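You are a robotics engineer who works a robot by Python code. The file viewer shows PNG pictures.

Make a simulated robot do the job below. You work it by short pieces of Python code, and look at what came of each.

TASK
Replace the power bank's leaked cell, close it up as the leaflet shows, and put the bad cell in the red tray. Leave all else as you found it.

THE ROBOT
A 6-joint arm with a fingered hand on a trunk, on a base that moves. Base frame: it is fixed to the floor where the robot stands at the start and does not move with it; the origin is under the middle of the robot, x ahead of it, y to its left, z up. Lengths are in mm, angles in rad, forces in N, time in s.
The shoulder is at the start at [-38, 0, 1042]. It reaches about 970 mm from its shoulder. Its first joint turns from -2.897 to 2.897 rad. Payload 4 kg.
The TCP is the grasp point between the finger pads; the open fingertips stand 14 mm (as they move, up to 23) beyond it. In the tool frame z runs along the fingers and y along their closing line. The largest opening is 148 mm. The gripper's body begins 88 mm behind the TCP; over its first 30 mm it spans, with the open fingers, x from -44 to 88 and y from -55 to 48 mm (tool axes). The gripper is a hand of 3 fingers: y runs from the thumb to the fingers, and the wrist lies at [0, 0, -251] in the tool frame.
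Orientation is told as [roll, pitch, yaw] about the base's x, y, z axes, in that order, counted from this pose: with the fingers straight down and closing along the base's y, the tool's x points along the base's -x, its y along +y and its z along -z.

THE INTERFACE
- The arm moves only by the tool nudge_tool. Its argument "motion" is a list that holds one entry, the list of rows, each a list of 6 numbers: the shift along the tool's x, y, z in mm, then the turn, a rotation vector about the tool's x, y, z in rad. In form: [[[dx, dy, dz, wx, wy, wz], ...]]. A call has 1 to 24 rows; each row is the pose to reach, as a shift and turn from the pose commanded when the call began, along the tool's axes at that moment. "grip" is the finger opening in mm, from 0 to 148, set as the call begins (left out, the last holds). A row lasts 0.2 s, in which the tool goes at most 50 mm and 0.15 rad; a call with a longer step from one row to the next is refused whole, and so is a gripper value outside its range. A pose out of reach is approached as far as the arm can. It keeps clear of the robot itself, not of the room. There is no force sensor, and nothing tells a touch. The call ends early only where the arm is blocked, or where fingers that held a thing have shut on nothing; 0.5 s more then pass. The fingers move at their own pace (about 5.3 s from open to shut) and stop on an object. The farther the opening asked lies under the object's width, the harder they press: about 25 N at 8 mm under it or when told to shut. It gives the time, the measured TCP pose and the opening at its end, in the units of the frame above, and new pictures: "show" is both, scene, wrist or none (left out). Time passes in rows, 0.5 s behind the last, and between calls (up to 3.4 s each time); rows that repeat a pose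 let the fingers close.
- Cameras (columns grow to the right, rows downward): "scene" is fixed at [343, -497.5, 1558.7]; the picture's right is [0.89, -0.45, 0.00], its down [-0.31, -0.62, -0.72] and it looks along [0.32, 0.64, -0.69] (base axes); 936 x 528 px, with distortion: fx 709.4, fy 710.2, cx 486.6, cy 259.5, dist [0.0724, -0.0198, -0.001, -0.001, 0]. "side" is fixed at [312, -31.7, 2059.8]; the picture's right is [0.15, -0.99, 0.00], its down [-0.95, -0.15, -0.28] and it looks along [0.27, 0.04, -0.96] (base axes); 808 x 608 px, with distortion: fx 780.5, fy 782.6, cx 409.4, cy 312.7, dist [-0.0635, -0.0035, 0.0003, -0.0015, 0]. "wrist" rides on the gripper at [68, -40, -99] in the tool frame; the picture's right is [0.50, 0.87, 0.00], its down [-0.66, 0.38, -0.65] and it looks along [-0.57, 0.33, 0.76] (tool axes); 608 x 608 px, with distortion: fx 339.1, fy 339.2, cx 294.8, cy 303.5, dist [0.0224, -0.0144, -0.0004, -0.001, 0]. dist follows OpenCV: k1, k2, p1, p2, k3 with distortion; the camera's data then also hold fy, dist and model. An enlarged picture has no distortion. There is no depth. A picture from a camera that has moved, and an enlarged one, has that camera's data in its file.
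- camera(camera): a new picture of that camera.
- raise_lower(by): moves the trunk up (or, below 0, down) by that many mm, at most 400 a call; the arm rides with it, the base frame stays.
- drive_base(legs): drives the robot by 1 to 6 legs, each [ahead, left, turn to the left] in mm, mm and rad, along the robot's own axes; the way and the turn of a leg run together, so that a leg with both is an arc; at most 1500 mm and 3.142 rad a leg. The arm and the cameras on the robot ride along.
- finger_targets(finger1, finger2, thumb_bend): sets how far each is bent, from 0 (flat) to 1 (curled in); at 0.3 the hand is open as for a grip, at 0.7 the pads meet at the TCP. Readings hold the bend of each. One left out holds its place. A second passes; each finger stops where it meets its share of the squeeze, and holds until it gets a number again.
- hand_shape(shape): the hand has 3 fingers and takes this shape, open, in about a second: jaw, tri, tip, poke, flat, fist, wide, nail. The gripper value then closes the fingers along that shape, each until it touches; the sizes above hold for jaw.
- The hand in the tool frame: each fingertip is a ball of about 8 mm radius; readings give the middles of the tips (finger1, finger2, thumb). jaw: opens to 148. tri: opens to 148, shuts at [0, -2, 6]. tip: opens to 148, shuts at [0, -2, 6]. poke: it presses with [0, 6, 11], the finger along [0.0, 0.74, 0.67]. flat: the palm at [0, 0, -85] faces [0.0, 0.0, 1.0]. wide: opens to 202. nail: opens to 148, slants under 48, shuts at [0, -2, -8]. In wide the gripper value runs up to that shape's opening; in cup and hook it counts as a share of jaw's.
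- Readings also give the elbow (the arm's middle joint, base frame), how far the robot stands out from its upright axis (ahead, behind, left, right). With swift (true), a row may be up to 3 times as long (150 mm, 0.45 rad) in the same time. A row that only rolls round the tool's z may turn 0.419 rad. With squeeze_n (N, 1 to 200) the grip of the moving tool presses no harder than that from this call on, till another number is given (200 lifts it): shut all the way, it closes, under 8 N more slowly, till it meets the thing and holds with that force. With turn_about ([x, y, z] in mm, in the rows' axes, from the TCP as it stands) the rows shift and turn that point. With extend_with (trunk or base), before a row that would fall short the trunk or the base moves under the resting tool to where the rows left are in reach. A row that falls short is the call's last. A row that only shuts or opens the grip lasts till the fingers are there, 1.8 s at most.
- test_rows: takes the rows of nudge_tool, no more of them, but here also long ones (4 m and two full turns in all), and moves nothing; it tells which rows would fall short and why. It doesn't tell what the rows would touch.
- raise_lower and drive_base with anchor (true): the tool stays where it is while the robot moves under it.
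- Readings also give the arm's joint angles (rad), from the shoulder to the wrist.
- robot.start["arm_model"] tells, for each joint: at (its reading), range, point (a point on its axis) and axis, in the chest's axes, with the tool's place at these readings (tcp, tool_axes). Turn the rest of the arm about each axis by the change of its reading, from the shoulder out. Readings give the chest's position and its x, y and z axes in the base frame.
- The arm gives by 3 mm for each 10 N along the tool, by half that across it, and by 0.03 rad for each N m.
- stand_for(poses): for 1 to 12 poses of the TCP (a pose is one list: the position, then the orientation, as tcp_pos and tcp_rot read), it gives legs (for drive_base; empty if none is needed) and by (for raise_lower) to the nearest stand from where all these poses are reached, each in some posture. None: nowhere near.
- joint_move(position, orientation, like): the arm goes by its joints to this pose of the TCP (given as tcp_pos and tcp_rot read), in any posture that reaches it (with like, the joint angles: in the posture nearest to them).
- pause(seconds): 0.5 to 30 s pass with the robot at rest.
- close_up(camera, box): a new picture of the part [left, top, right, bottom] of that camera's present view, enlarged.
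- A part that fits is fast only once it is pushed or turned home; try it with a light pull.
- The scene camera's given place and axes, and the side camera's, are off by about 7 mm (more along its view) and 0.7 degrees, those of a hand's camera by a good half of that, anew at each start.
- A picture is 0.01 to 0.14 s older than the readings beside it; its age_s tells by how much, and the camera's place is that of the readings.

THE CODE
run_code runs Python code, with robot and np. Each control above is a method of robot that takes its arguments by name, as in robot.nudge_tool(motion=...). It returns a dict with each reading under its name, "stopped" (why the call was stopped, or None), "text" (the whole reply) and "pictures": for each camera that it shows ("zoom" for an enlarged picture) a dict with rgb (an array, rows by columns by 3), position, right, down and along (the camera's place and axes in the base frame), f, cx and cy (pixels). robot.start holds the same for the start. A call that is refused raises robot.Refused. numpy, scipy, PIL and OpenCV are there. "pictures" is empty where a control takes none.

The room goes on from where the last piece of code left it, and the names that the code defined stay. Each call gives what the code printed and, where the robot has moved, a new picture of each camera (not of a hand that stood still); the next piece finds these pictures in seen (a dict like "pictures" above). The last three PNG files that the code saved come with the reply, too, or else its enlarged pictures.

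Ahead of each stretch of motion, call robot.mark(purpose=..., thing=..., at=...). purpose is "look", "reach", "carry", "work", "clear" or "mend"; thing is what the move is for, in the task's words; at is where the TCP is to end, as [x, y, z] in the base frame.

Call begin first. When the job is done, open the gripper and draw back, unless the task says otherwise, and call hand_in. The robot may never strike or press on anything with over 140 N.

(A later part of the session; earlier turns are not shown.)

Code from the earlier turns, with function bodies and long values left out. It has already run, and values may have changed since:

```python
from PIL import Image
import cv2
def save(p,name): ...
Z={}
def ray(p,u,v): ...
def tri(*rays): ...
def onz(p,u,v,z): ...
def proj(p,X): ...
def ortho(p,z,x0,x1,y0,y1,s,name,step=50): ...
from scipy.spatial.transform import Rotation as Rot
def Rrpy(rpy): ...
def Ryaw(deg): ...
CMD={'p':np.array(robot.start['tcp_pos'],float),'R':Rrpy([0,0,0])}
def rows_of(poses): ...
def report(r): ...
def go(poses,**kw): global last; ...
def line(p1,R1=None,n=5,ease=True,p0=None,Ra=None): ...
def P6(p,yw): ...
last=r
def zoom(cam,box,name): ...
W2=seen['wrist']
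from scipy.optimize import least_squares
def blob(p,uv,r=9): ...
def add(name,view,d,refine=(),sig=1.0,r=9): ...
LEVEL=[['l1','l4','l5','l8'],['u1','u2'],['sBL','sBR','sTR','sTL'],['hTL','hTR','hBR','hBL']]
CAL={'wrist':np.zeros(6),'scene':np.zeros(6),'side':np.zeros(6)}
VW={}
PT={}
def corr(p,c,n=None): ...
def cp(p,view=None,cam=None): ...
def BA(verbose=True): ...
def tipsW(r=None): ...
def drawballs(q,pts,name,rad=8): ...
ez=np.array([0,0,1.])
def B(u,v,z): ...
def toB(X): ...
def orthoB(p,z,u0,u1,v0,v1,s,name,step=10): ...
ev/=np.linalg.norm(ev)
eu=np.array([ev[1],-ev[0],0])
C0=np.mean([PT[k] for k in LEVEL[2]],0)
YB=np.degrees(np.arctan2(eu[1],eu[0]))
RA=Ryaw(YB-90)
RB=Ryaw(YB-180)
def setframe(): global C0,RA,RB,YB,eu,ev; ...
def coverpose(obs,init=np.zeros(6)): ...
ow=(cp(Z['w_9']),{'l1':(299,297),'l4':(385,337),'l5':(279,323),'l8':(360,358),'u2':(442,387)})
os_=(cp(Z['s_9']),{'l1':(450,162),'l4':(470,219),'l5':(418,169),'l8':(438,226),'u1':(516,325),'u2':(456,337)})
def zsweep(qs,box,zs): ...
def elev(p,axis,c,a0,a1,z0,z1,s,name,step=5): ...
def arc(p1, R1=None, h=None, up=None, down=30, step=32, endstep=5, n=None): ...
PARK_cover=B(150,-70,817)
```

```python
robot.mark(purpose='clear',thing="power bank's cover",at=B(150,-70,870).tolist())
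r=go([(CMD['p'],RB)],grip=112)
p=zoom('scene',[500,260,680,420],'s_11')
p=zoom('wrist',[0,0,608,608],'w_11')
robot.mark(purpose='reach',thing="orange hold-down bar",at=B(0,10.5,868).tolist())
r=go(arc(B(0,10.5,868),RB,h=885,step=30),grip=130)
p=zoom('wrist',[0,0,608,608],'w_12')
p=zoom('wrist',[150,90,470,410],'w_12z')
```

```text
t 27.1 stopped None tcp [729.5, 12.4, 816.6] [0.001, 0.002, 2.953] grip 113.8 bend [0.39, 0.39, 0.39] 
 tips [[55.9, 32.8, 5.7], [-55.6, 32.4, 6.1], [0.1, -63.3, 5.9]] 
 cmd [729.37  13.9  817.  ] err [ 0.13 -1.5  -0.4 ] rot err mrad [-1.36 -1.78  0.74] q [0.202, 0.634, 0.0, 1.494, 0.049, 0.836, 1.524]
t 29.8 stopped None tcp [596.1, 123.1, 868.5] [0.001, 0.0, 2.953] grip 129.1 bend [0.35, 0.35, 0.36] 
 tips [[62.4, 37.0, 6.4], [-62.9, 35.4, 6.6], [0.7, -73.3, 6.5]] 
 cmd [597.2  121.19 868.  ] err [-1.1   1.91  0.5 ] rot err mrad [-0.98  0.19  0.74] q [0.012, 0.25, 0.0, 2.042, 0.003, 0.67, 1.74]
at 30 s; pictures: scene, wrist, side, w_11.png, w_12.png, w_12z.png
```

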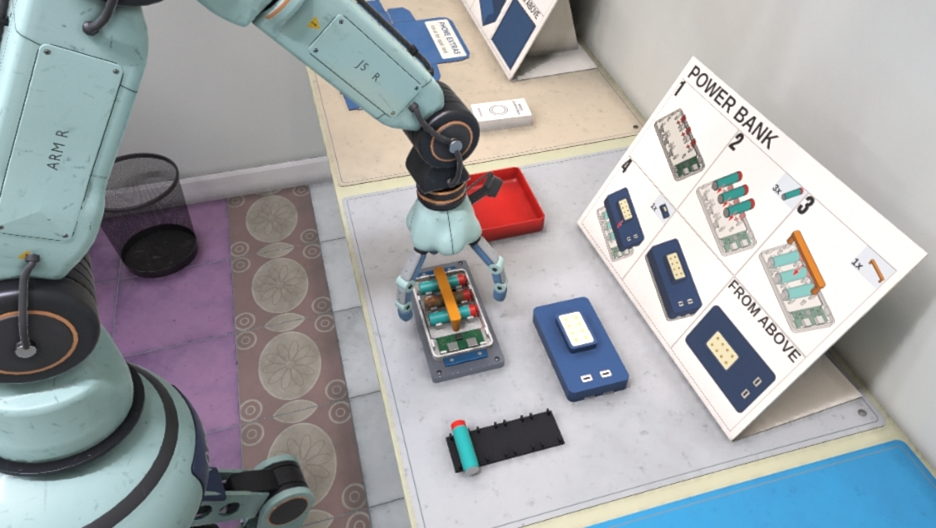

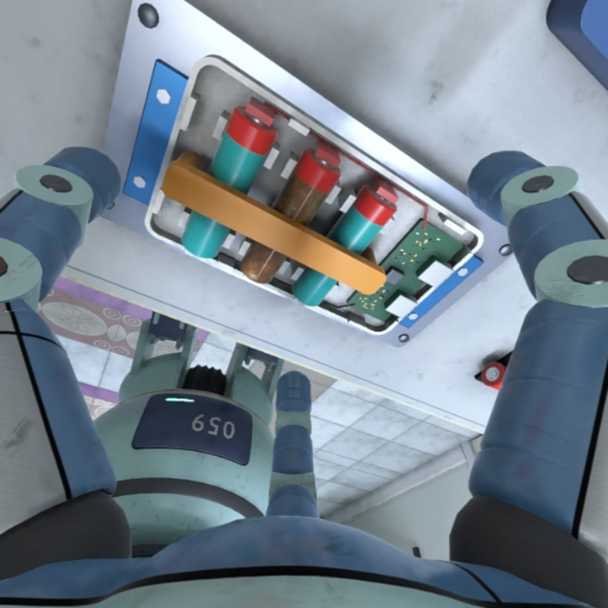

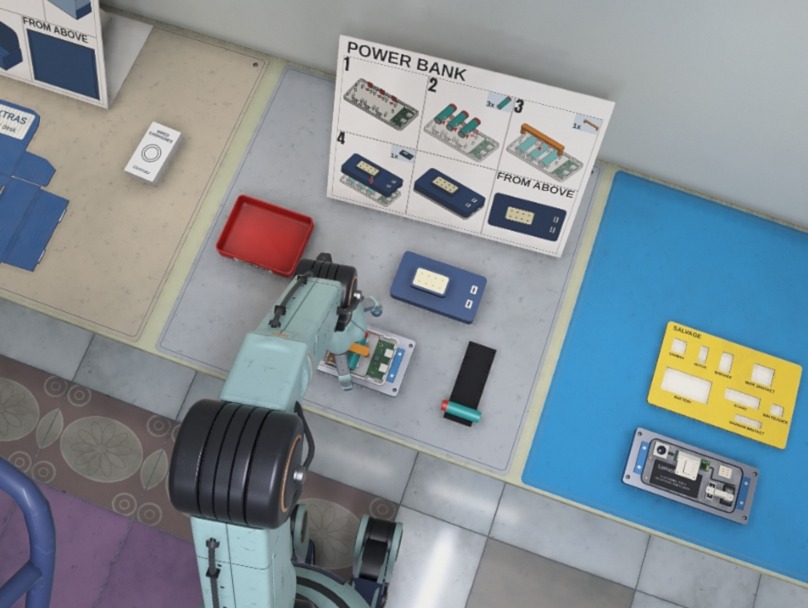

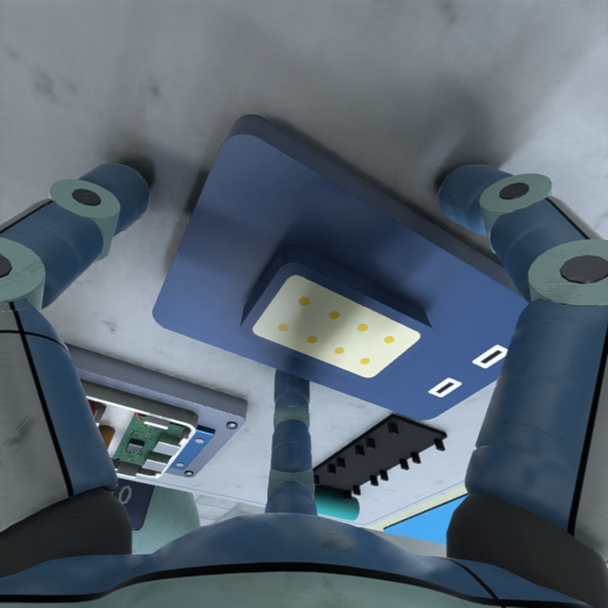

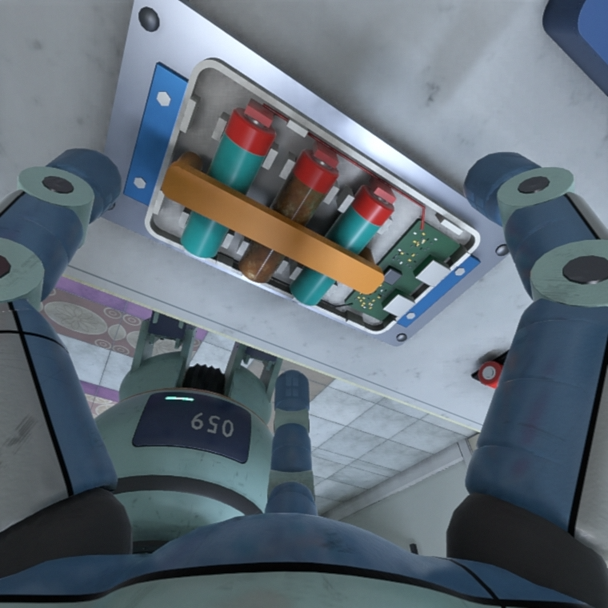

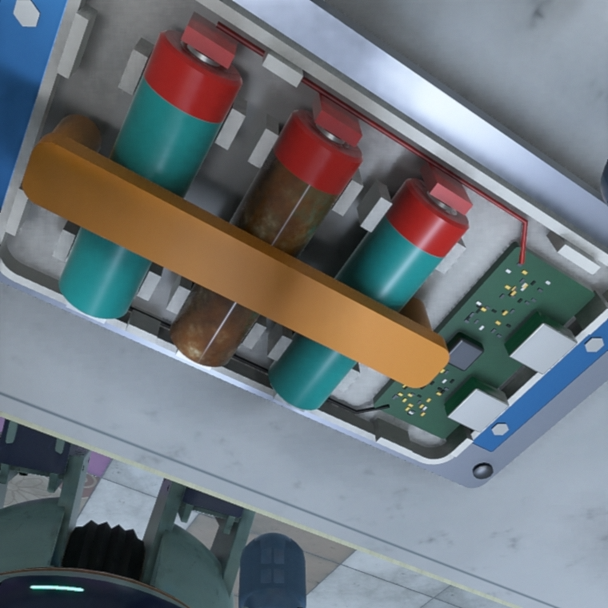

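```python
add('w_12','w12',{'sTL':(149,19),'hTL':(164,99),'hBL':(140,184)},'h')
add('w_12z','w12',{'hTR':(595,345),'hBR':(501,430),'sBR':(483,471)},'h')
add('w_11','w11',{'sTR':(232,425),'sBR':(189,474),'hTR':(200,442),'hBR':(179,466)})
add('in1','scene',{'sBL':(245,77),'sTL':(505,24),'hBL':(320,83),'hTL':(449,57),'hTR':(602,482),'sTR':(690,510)},'h',r=14)
BA(False);old=C0.copy();setframe();print(C0-old,YB,PT['u1'],VW['w12'])
def cyl(c,axis,rad,L):
    axis=np.array(axis,float);a=np.cross(axis,ez) if abs(axis[2])<0.9 else eu.copy();a/=np.linalg.norm(a);b=np.cross(axis,a);t=np.linspace(0,2*np.pi,40)
    ring=rad*(np.outer(np.cos(t),a)+np.outer(np.sin(t),b));return [c+axis*L/2+ring,c-axis*L/2+ring,c+ring]
def rect(u0,u1,v0,v1,z): return [np.array([B(u0,v0,z),B(u1,v0,z),B(u1,v1,z),B(u0,v1,z),B(u0,v0,z)])]
def draw(q,curves,name,k=1):
    im=cv2.resize(q['rgb'],None,fx=k,fy=k,interpolation=cv2.INTER_CUBIC)
    for c in curves: cv2.polylines(im,[np.round(((proj(q,c)+0.5)*k-0.5)*16).astype(np.int32)],False,(255,255,0),1,cv2.LINE_AA,4)
    Image.fromarray(im).save(name)
cv=rect(-7,7,-35,69.5,840)+rect(-7,7,-35,69.5,835)
for v in (-12.5,17.2,46.9): cv+=cyl(B(0,v,826),eu,9,64)
draw(cp(Z['w_12z'],'w12'),cv,'d1.png',1.6);draw(cp(Z['in2']),cv,'d2.png')
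orthoB(cp(Z['w_12z'],'w12'),840,-55,55,-90,90,5.5,'o1.png');
```

```text
rms 0.3495861927100599 max 1.5442065436484984
wrist [0.71 1.01 0.73] [-1.88 -1.32 -5.22] sd [0.51 1.61 1.78 1.58 1.63 1.95]
scene [-2.77 -0.93  5.72] [-7.05  6.43  6.92] sd [2.71 3.05 2.74 2.81 2.77 2.9 ]
side [ 1.36 -0.15 -1.3 ] [ 4.73  0.39 -0.64] sd [3.79 3.81 3.62 3.01 2.99 2.45]
[-0.02 -0.39  0.  ] -10.80055474615446 [597.2   51.01 843.25] [-0.27  0.82  0.48  0.    0.   -0.  ]
at 30 s; pictures: d1.png, d2.png, o1.png
```

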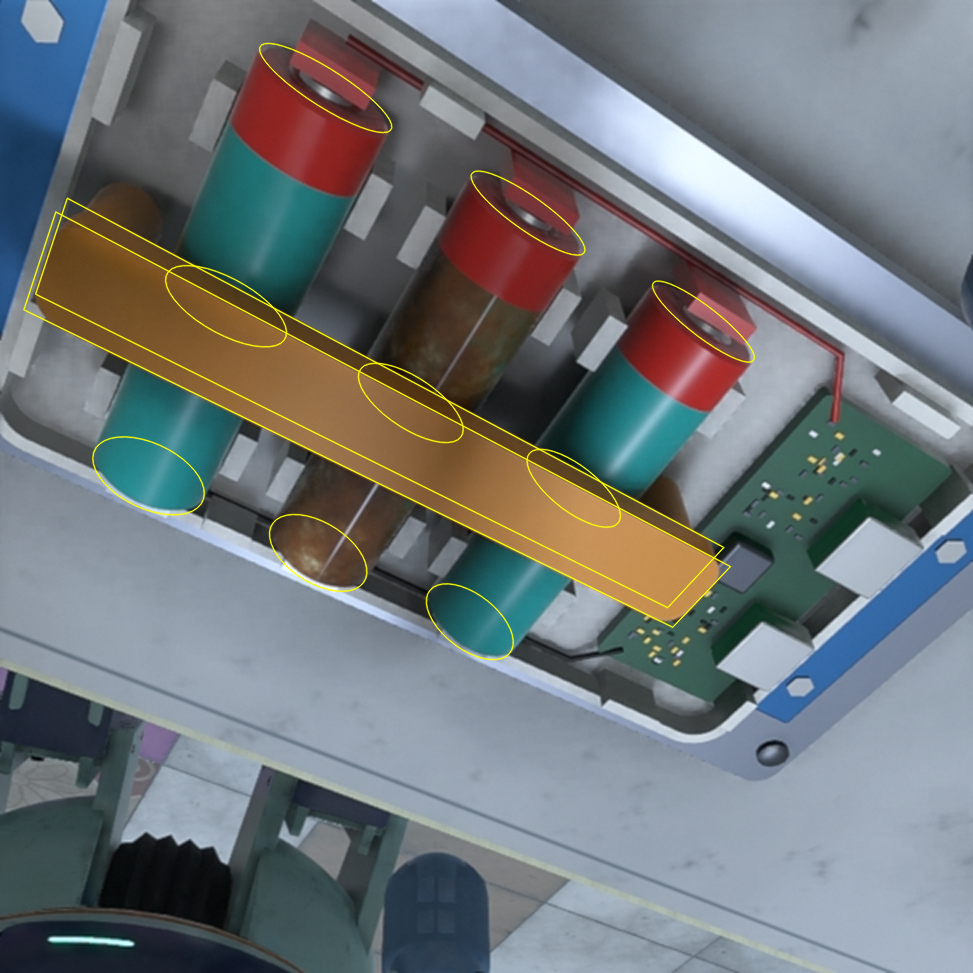

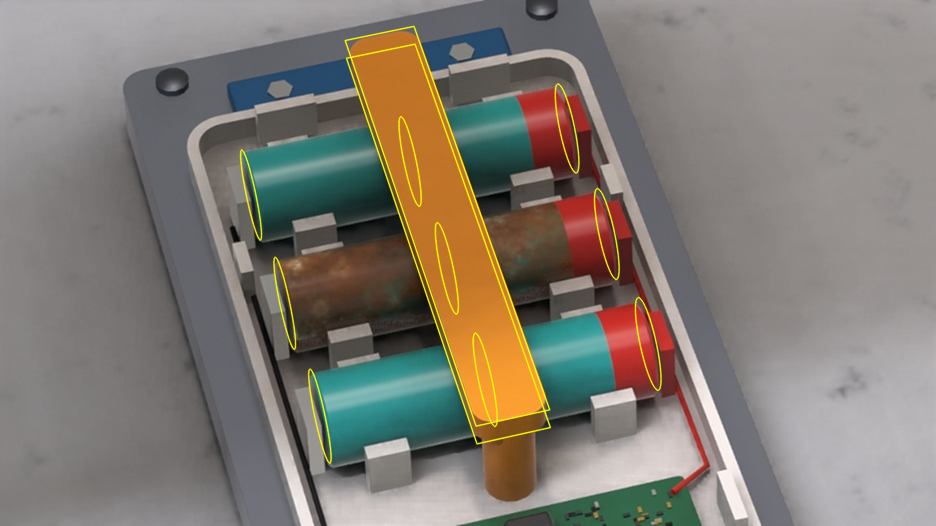

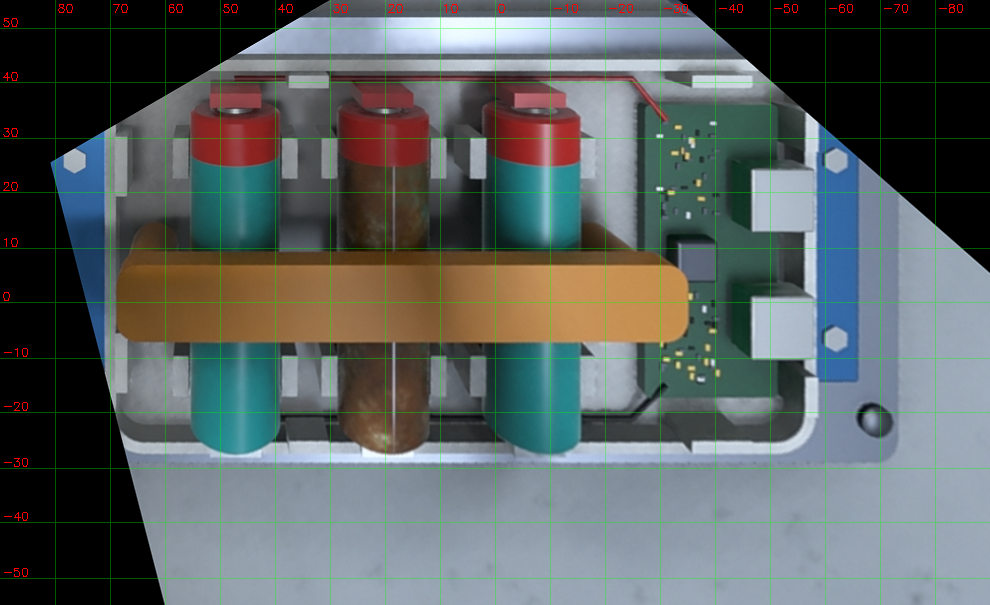

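```python
def ft(**kw):
    global last
    r=robot.finger_targets(**kw);last=r;report(r);return r
r=ft(finger1=0.63,finger2=0.63,thumb_bend=0.365)
p=zoom('scene',[370,220,540,390],'s_13')
p=zoom('wrist',[0,0,608,608],'w_13')
```

```text
t 31.0 stopped None tcp [596.1, 123.0, 868.7] [0.001, 0.002, 2.953] grip 72.3 bend [0.61, 0.61, 0.38] 
 tips [[21.1, 11.6, 6.1], [-21.4, 12.0, 5.4], [0.7, -73.3, 6.5]] 
 cmd [597.2  121.19 868.  ] err [-1.1   1.81  0.7 ] rot err mrad [-1.36 -1.78  0.74] q [0.014, 0.248, 0.0, 2.042, 0.003, 0.67, 1.74]
at 31 s; pictures: scene, wrist, side, s_13.png, w_13.png
```

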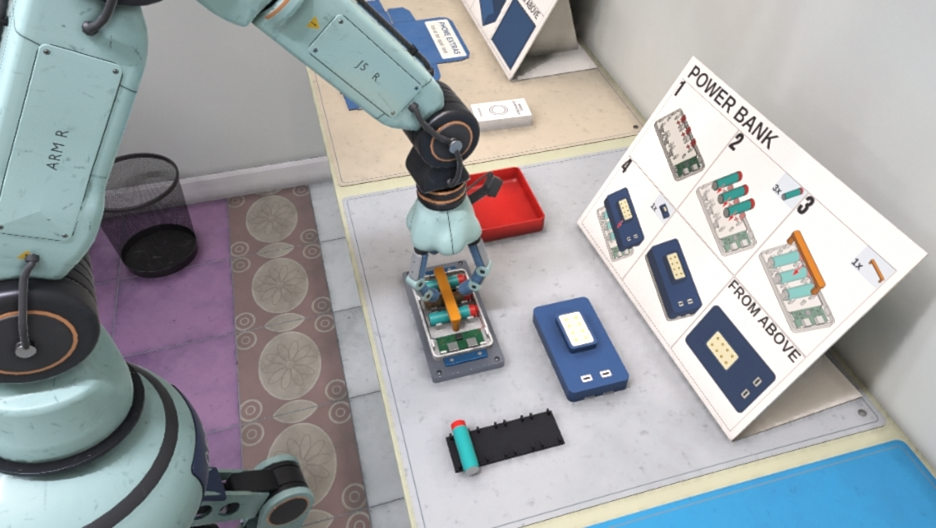

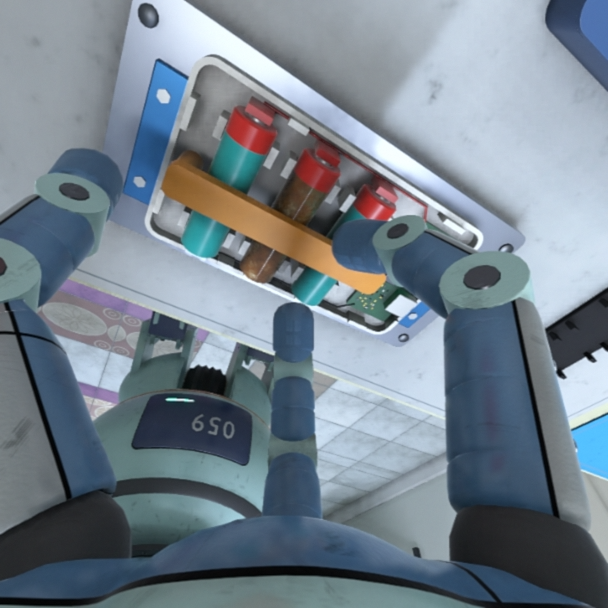

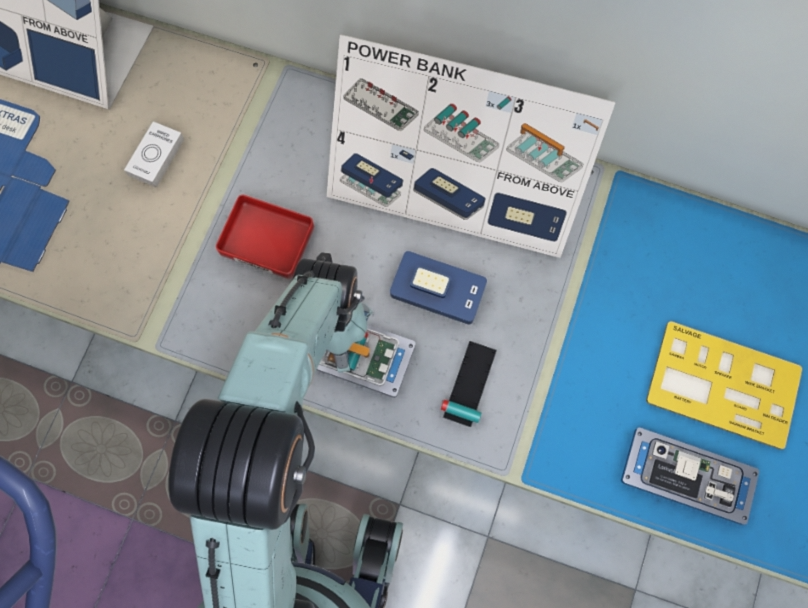

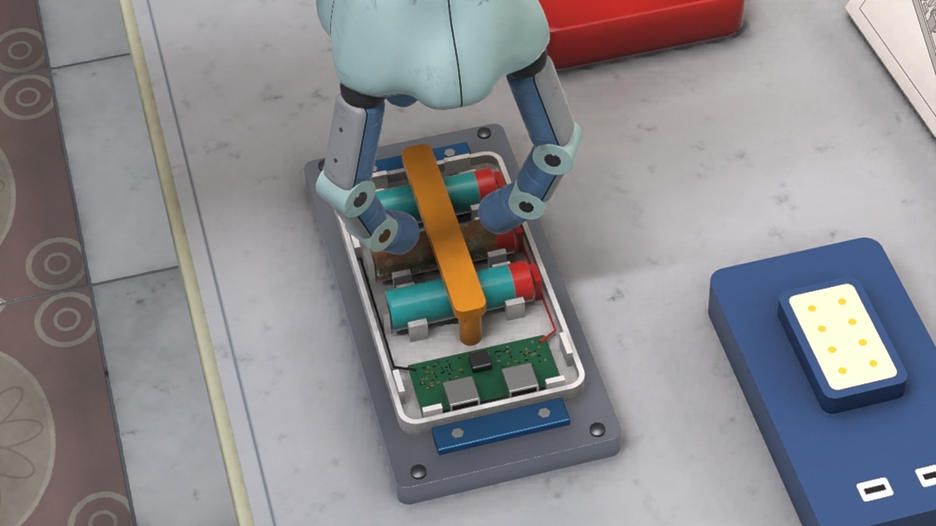

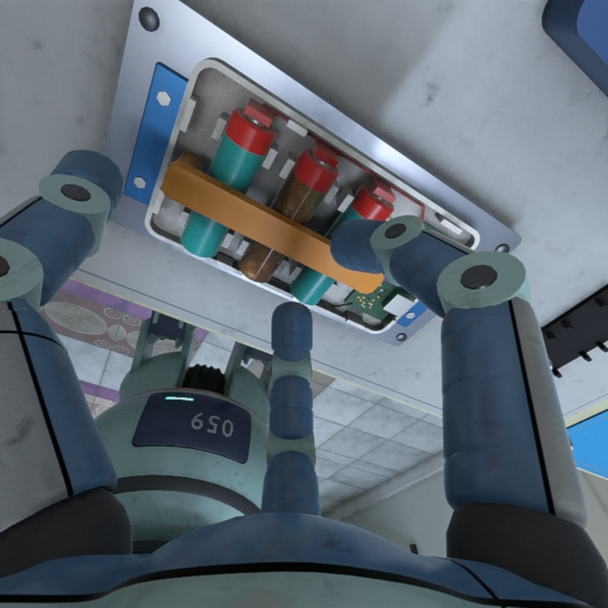

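```python
HE=[];HR=[]
for k,p in Z.items():
    if p.get('cam')=='wrist':
        R=Rrpy(p['rot']);HE.append(R.T@(p['position']-p['tcp']));HR.append(R.T@np.c_[p['right'],p['down'],p['along']]);print(k,HE[-1],toB(p['tcp'])-toB(p['cmd']['p']))
HEp=np.mean(HE,0);HER=Rot.from_matrix(HR).mean().as_matrix();print(HEp,np.std(HE,0))
def tcp_of(p,n):
    q=corr(p,np.zeros(6),n);R=np.c_[q['right'],q['down'],q['along']]@HER.T
    return q['position']-R@HEp,R
def loc(name,keys=('sTL','hTL','hBL','sBL','hTR','hBR','sBR','sTR'),d=None,view=None):
    p=Z[name];q=cp(p)
    if d is None:
        d={}
        for k in keys:
            uv=proj(q,PT[k])[0];d[k]=blob(p,blob(p,uv,12),12)
    sv=np.r_[[0.8]*3,[0.001]*3]
    f=lambda x: np.r_[x,(proj(corr(p,CAL['wrist'],x*sv),np.array([PT[k] for k in d]))-np.array(list(d.values()))).ravel()/0.5]
    s=least_squares(f,np.zeros(6));VW[view or name]=s.x*sv;t,R=tcp_of(p,s.x*sv)
    print('vis tcp B',toB(t),'cmd B',toB(p['cmd']['p']),'read B',toB(p['tcp']),'rot',1000*Rot.from_matrix(R@p['cmd']['R'].T).as_rotvec(),'res',s.fun[6:]*0.5);return t,R
for nm,v in [('w1_2','w2'),('w_3','w3'),('w_4','w4'),('w_5','w5'),('w_6','w6'),('w_7','w7'),('w_11','w11'),('w_12','w12')]:
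    t,R=tcp_of(Z[nm],VW[v]);print(nm,toB(t)-toB(Z[nm]['cmd']['p']),1000*Rot.from_matrix(R@Z[nm]['cmd']['R'].T).as_rotvec())
t,R=loc('w_13',('hTL','hBL','hBR'))
drawballs(cp(Z['s_13']),t+np.array(last['fingertips'])@R.T,'d1.png')
drawballs(cp(Z['w_13'],'w_13'),t+np.array(last['fingertips'])@R.T,'d2.png')
for a,b in [((396,230),(527,206)),((478,277),(551,161))]:
    X,e=tri(ray(cp(Z['w_13'],'w_13'),*a),ray(cp(Z['s_13']),*b));print(R.T@(X-t),e)
```

```text
w1_1 [ 68.39 -38.21 -99.71] [0. 0. 0.]
w2_1 [ 68.39 -38.21 -99.71] [0. 0. 0.]
w1_2 [  69.19  -40.31 -101.09] [ 0.36  1.29 -0.9 ]
w2_2 [  69.19  -40.31 -101.09] [ 0.36  1.29 -0.9 ]
w_3 [  67.62  -38.27 -100.84] [2.09 1.53 0.3 ]
w_4 [  68.54  -40.38 -100.22] [ 1.8   1.47 -0.1 ]
w_5 [  68.42  -39.32 -100.22] [2.24 0.74 0.  ]
w_6 [ 67.7  -40.63 -99.68] [1.15 1.66 0.4 ]
w_7 [ 67.87 -39.57 -99.47] [0.8  0.41 0.1 ]
w_8 [ 67.79 -39.49 -99.51] [0.76 0.61 0.1 ]
w_9 [  67.35  -38.56 -100.27] [ 0.89  0.43 -0.2 ]
w_10 [  67.99  -41.24 -101.02] [-0.04 -0.72  0.  ]
w_11 [  67.71  -40.88 -100.11] [ 0.41 -1.45 -0.4 ]
w_12 [ 69.35 -38.18 -98.64] [-1.44  1.66  0.5 ]
w_12z [ 69.35 -38.18 -98.64] [-1.44  1.66  0.5 ]
w_13 [ 69.57 -38.08 -98.6 ] [-1.42  1.57  0.7 ]
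[ 68.4  -39.36 -99.93] [0.7  1.1  0.82]
w1_2 [ 0.42  1.44 -0.02] [ 0.46  0.48 -2.65]
w_3 [2.37 1.22 0.31] [ 0.37 -3.05  0.37]
w_4 [0.67 1.3  0.21] [-0.01  2.44  0.47]
w_5 [2.23 1.23 0.34] [ 0.79 -0.06  1.42]
w_6 [0.72 1.46 0.36] [ 0.71  0.59 -1.58]
w_7 [ 0.28  0.08 -0.01] [0.75 4.84 1.11]
w_11 [-0.45 -0.05 -0.2 ] [-1.38 -0.22 -0.08]
w_12 [-0.96  1.23 -0.27] [-1.48  0.54  0.1 ]
vis tcp B [ -0.86  11.95 868.3 ] cmd B [ -0.05  10.89 868.  ] read B [ -1.47  12.46 868.7 ] rot [-1.16  0.14  0.34] res [-0.08 -0.05 -0.1   0.06  0.06  0.1 ]
[35.09 19.23  2.22] [1.3, 1.3]
[ 44.65  27.38 -30.71] [2.19, 2.19]
at 31 s; pictures: d1.png, d2.png
```

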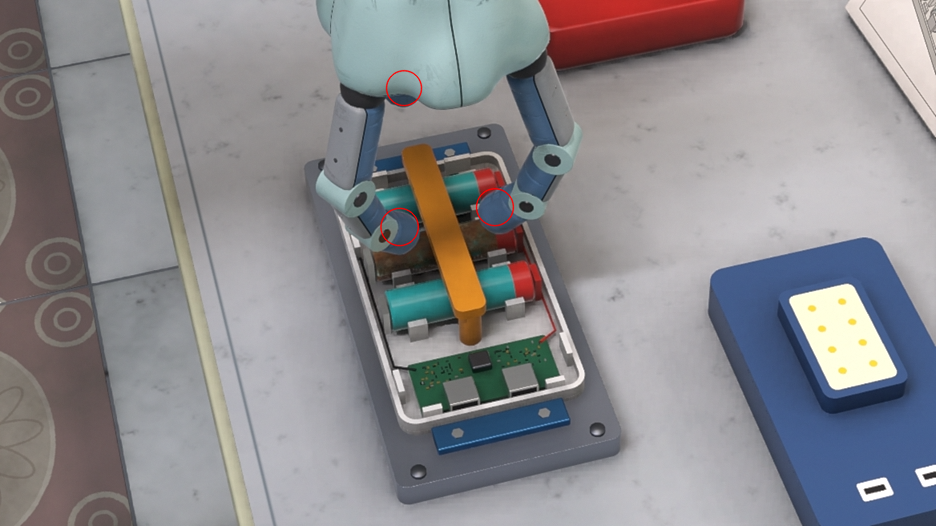

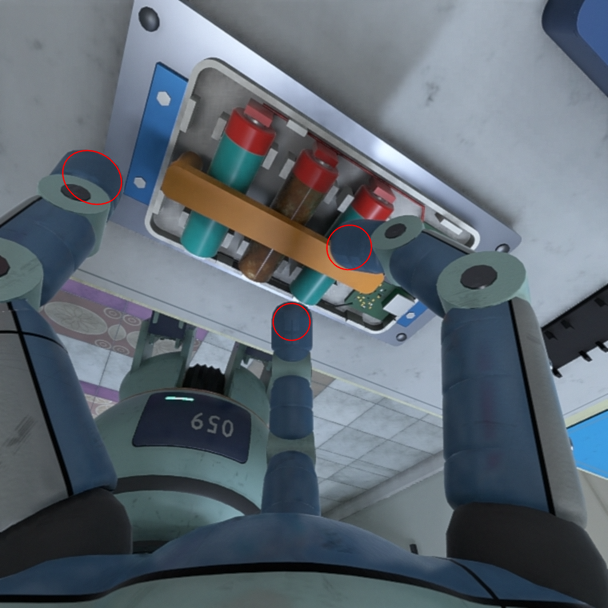

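```python
def fplane(q,uv,t,R,ang,w):
    er=np.array([np.cos(ang),np.sin(ang),0]);el=np.array([-np.sin(ang),np.cos(ang),0])
    o,d=ray(q,*uv);o=R.T@(o-t);d=R.T@d;X=o+d*(w-o@el)/(d@el);return np.array([X@er,X[2]])
a1=np.radians(30)
for w_ in (8,9,10,11):
    print(w_,[ (fplane(cp(Z['w_13'],'w_13'),a,t,R,a1,-w_),fplane(cp(Z['s_13']),b,t,R,a1,w_),fplane(cp(Z['s_13']),c,t,R,np.pi-a1,-w_)) for a,b,c in [((396,230),(527,206),(384,236)),((478,277),(551,161),(359,200))]])
t2,R2=tcp_of(Z['w1_2'],VW['w2'])
print('open',[fplane(cp(W2,'w2'),a,t2,R2,a1,-9) for a in [(549,177),(576,269)]],[fplane(cp(W2,'w2'),a,t2,R2,-np.pi/2,9) for a in [(35,173),(13,265)]],[fplane(cp(Z['s_2']),a,t2,R2,-np.pi/2,-9) for a in [(289,152),(314,90)]])
print('thumb now',fplane(cp(Z['w_13'],'w_13'),(75,192),t,R,-np.pi/2,9))
p=zoom('scene',[395,250,505,320],'h1')
p=zoom('wrist',[255,190,455,390],'h2')
```

```text
8 [(array([41.1, -8.4]), array([41.08, -7.34]), array([40.07, -7.04])), (array([ 52.53, -39.77]), array([ 51.77, -37.1 ]), array([ 51.55, -37.6 ]))]
9 [(array([41.07, -9.96]), array([41.35, -8.43]), array([40.89, -8.42])), (array([ 52.31, -40.79]), array([ 52.03, -38.14]), array([ 52.34, -38.93]))]
10 [(array([ 41.05, -11.52]), array([41.62, -9.52]), array([41.71, -9.81])), (array([ 52.09, -41.82]), array([ 52.28, -39.18]), array([ 53.14, -40.25]))]
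11 [(array([ 41.02, -13.07]), array([ 41.89, -10.61]), array([ 42.53, -11.2 ])), (array([ 51.87, -42.84]), array([ 52.54, -40.22]), array([ 53.94, -41.58]))]
open [array([ 77.4 , -16.67]), array([ 66.42, -47.64])] [array([ 77.75, -16.37]), array([ 65.69, -46.81])] [array([ 77.87, -14.81]), array([ 65.13, -45.65])]
thumb now [ 69.02 -16.55]
at 31 s; pictures: h1.png, h2.png
```

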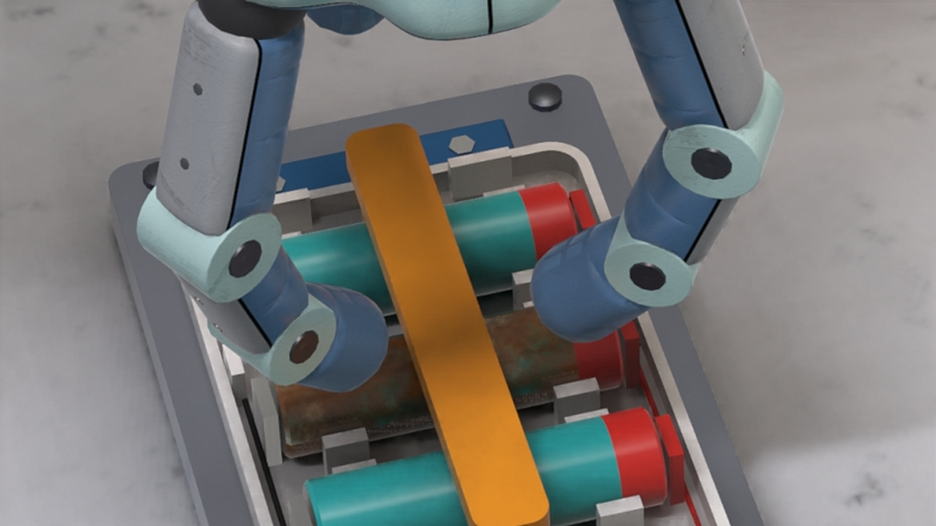

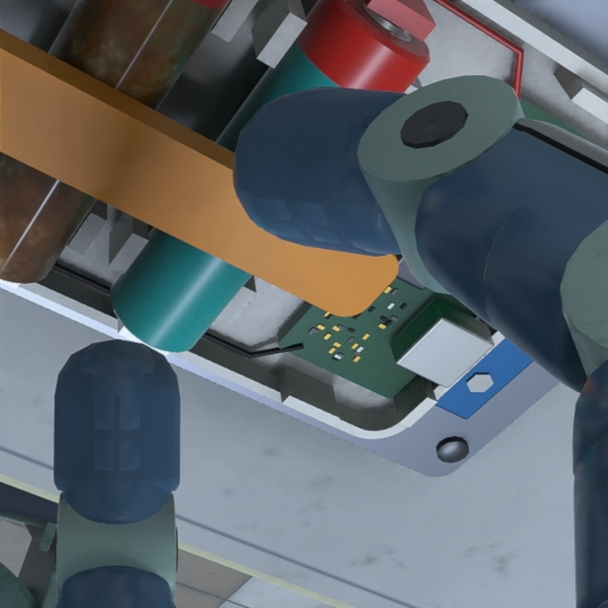

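```python
G_bar=B(0.6,10.7,844)
robot.mark(purpose='reach',thing="orange hold-down bar",at=G_bar.tolist())
r=go(line(G_bar,RB,n=4),squeeze_n=25)
def snaps(i,sb=[385,240,525,340],wb=[0,0,608,608]):
    zoom('scene',sb,'s_%d'%i);zoom('wrist',wb,'w_%d'%i)
snaps(14)
t,R=loc('w_14',('hTL','hBL','hBR'))
```

```text
t 32.0 stopped None tcp [597.6, 121.3, 841.8] [0.001, 0.0, 2.953] grip 70.7 bend [0.63, 0.63, 0.38] 
 tips [[18.5, 10.1, 5.4], [-19.3, 9.8, 6.0], [0.7, -73.3, 6.5]] 
 cmd [597.8  120.89 844.  ] err [-0.2   0.41 -2.2 ] rot err mrad [-0.98  0.19 -0.09] q [0.016, 0.298, 0.0, 2.051, 0.005, 0.611, 1.735]
vis tcp B [ -0.06   9.3  842.15] cmd B [  0.6  10.7 844. ] read B [  0.32  11.07 841.8 ] rot [-0.69 -0.67  0.85] res [-6.53 -1.84  8.69  0.85 -1.02  1.84]
at 32 s; pictures: scene, wrist, side, s_14.png, w_14.png
```

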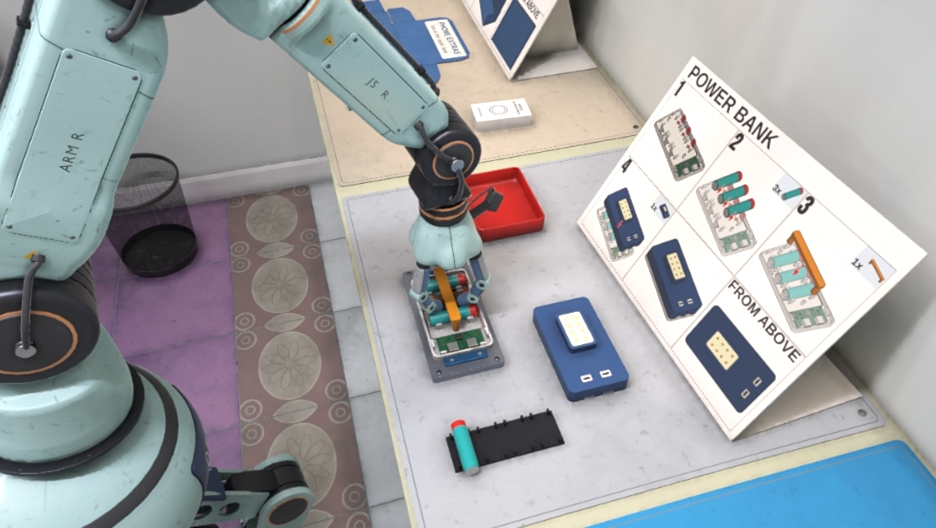

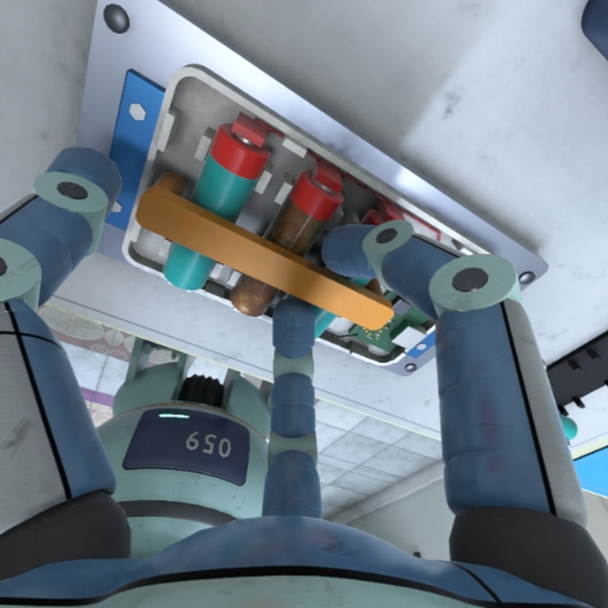

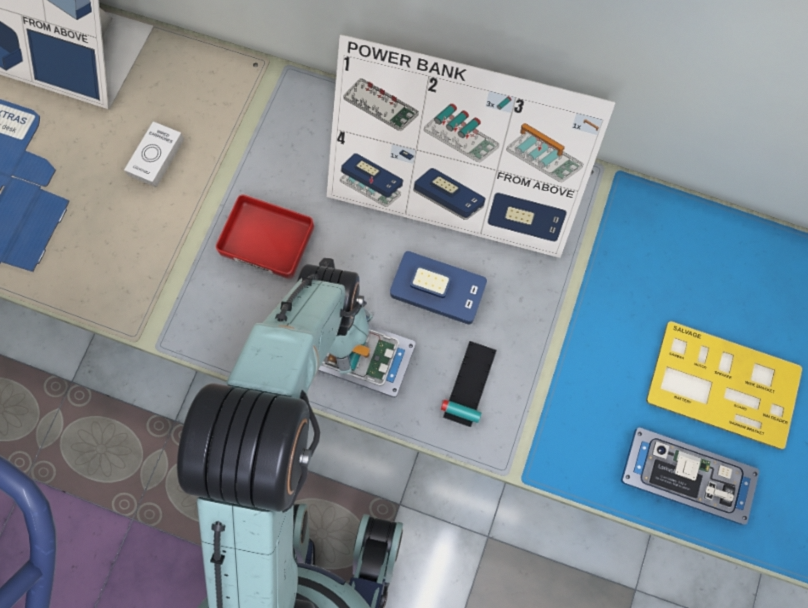

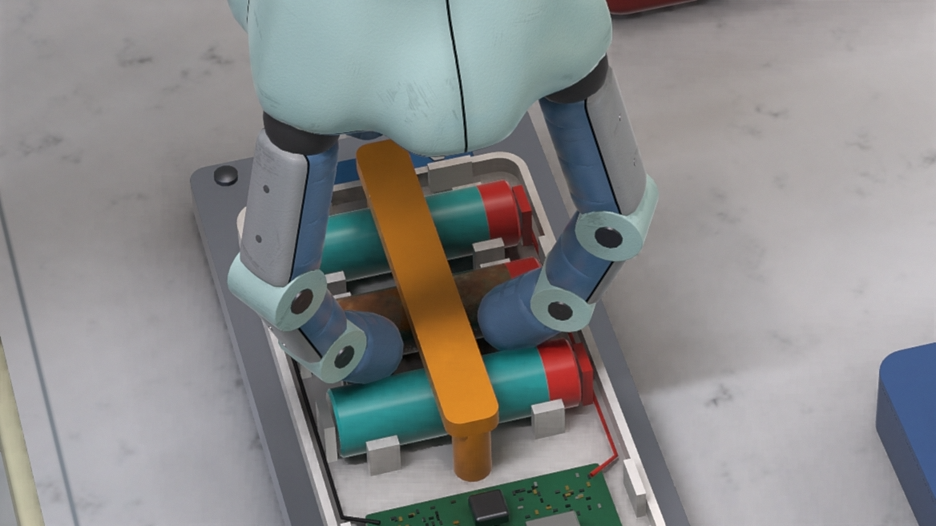

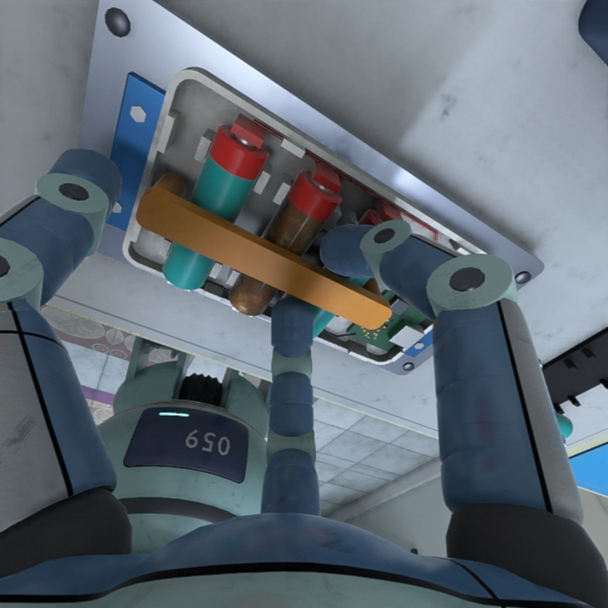

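```python
t,R=loc('w_14',d={'sTL':(118,22),'hTL':blob(Z['w_14'],(139,114),12),'hBR':blob(Z['w_14'],(420,347),6),'sBR':(408,367),'sTR':(523,278)})
print(toB(t+np.array(last['fingertips'])@R.T))
print(last['text'])
```

```text
vis tcp B [  0.05  10.86 843.94] cmd B [  0.6  10.7 844. ] read B [  0.32  11.07 841.8 ] rot [ 1.08  0.2  -0.56] res [-0.3  -0.21  0.25  0.13  0.24  0.52  0.35 -0.07 -0.36 -0.2 ]
[[ 18.55   0.76 838.52]
 [-19.25   1.08 837.94]
 [  0.8   84.17 837.51]]
clock: 32.0
tcp_pos: [597.6, 121.3, 841.8]
tcp_rot: [0.001, 0.0, 2.953]
grip_width: 70.7
shape: fingers
bend: [0.63, 0.63, 0.38]
fingertips: [[18.5, 10.1, 5.4], [-19.3, 9.8, 6.0], [0.7, -73.3, 6.5]]
joint angles: [0.016, 0.298, 0.0, 2.051, 0.005, 0.611, 1.735]
elbow: [368.5, 127.7, 1358.2]
joints allow a turn about the tool's z of: [1.222, -4.712]
trunk travel left (down, up): [-193.0, 124.0]
robot x, y, heading: [198.3, 128.0, 0.0]
stands out: [500.0, 310.0, 349.0, 260.0]
chest position: [131.9, 128.0, 1046.7]
chest axes: [[0.9834, -0.0034, -0.1815], [0.0035, 1.0, 0.0], [0.1815, -0.0007, 0.9834]]
at 32 s; pictures: none, as the robot has not moved
```

```python
r=ft(finger1=0.75,finger2=0.75,thumb_bend=0.42)
snaps(15)
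```

```text
t 33.3 stopped None tcp [597.7, 122.1, 844.2] [-0.001, 0.002, 2.953] grip 55.4 bend [0.67, 0.67, 0.44] 
 tips [[12.2, 6.7, 5.6], [-13.5, 6.5, 6.0], [-0.1, -61.6, 6.9]] 
 cmd [597.8  120.89 844.  ] err [-0.1   1.21  0.2 ] rot err mrad [ 0.61 -2.15 -0.09] q [0.016, 0.297, 0.0, 2.051, 0.009, 0.611, 1.735]
at 33 s; pictures: scene, wrist, side, s_15.png, w_15.png
```

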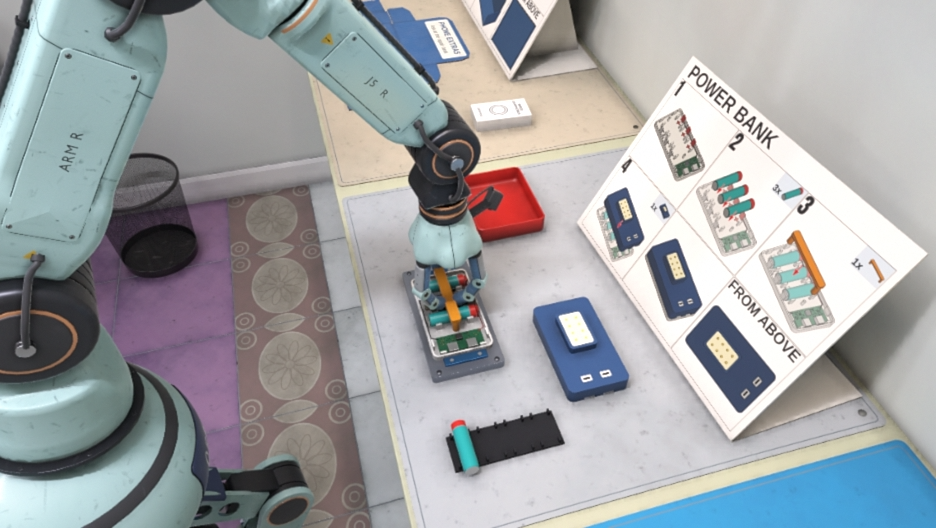

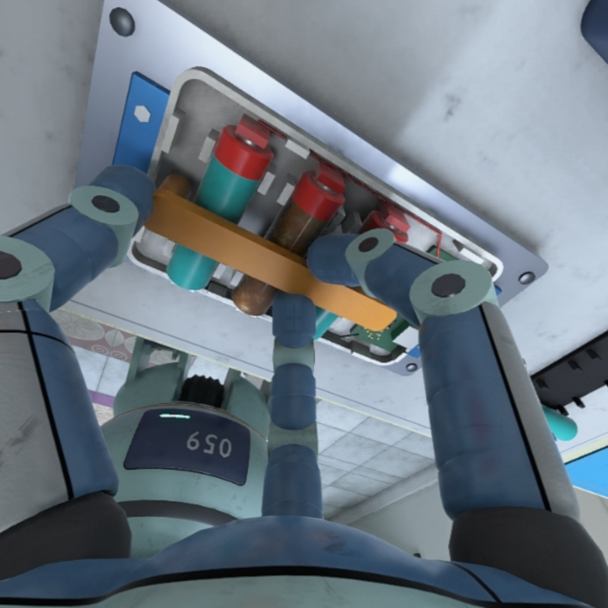

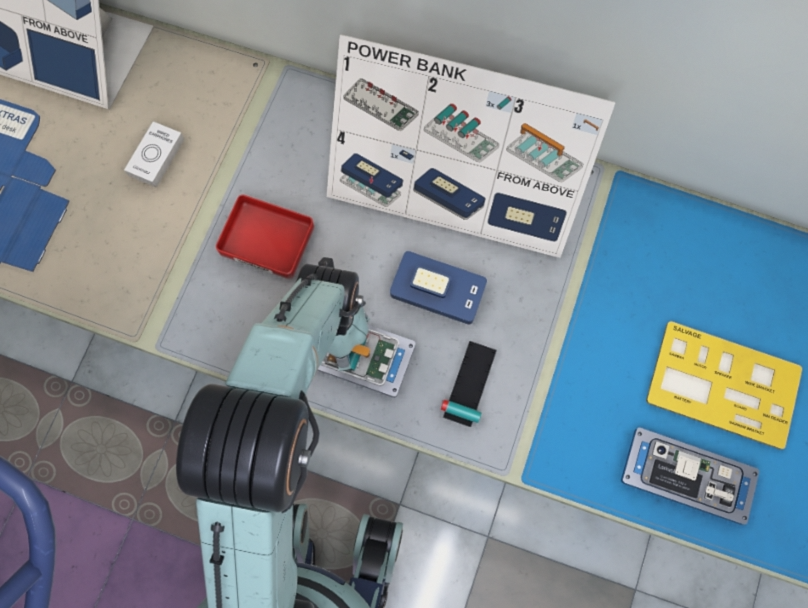

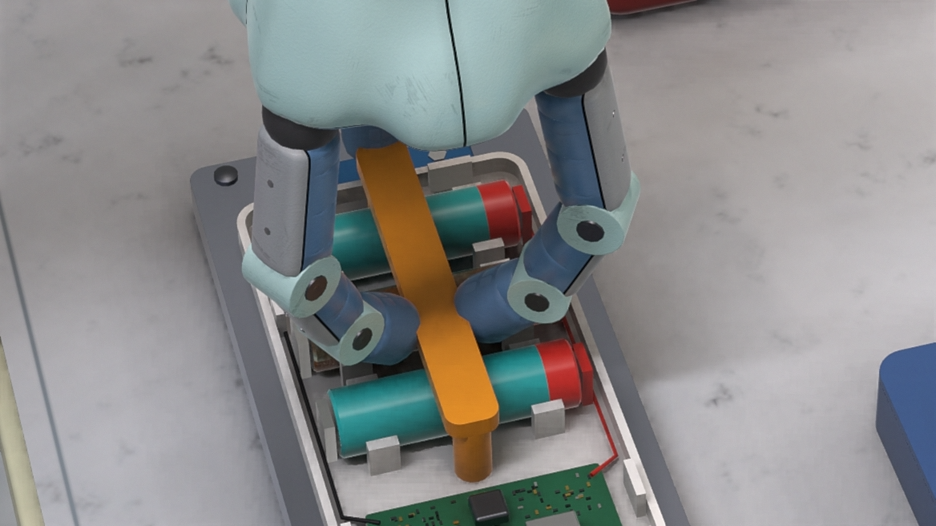

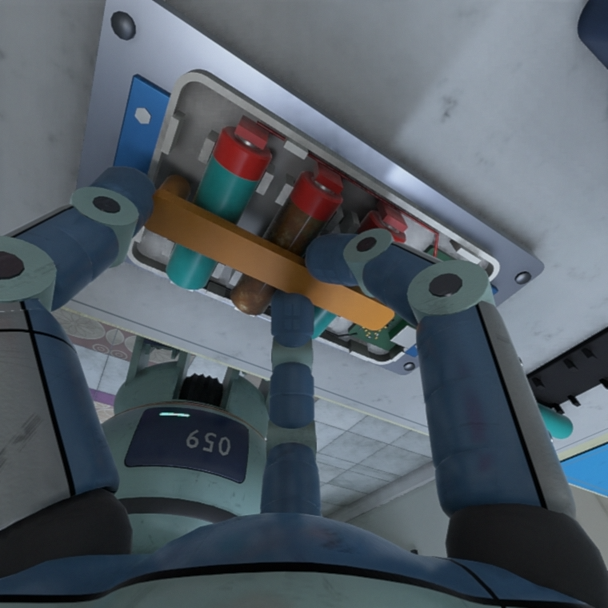

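```python
robot.mark(purpose='work',thing="orange hold-down bar",at=(G_bar+14*ez).tolist())
r=go([(G_bar+d*ez+ev*min(d/3,1.5),RB) for d in (2.5,5,8,11,14)])
snaps(16)
```

```text
t 34.5 stopped None tcp [597.3, 123.3, 856.6] [-0.001, 0.002, 2.953] grip 50.9 bend [0.67, 0.67, 0.47] 
 tips [[12.2, 6.7, 5.6], [-13.5, 6.5, 6.0], [-0.5, -58.2, 7.4]] 
 cmd [598.08 122.36 858.  ] err [-0.78  0.94 -1.4 ] rot err mrad [ 0.61 -2.15 -0.09] q [0.014, 0.271, 0.0, 2.044, 0.009, 0.644, 1.737]
at 35 s; pictures: scene, wrist, side, s_16.png, w_16.png
```

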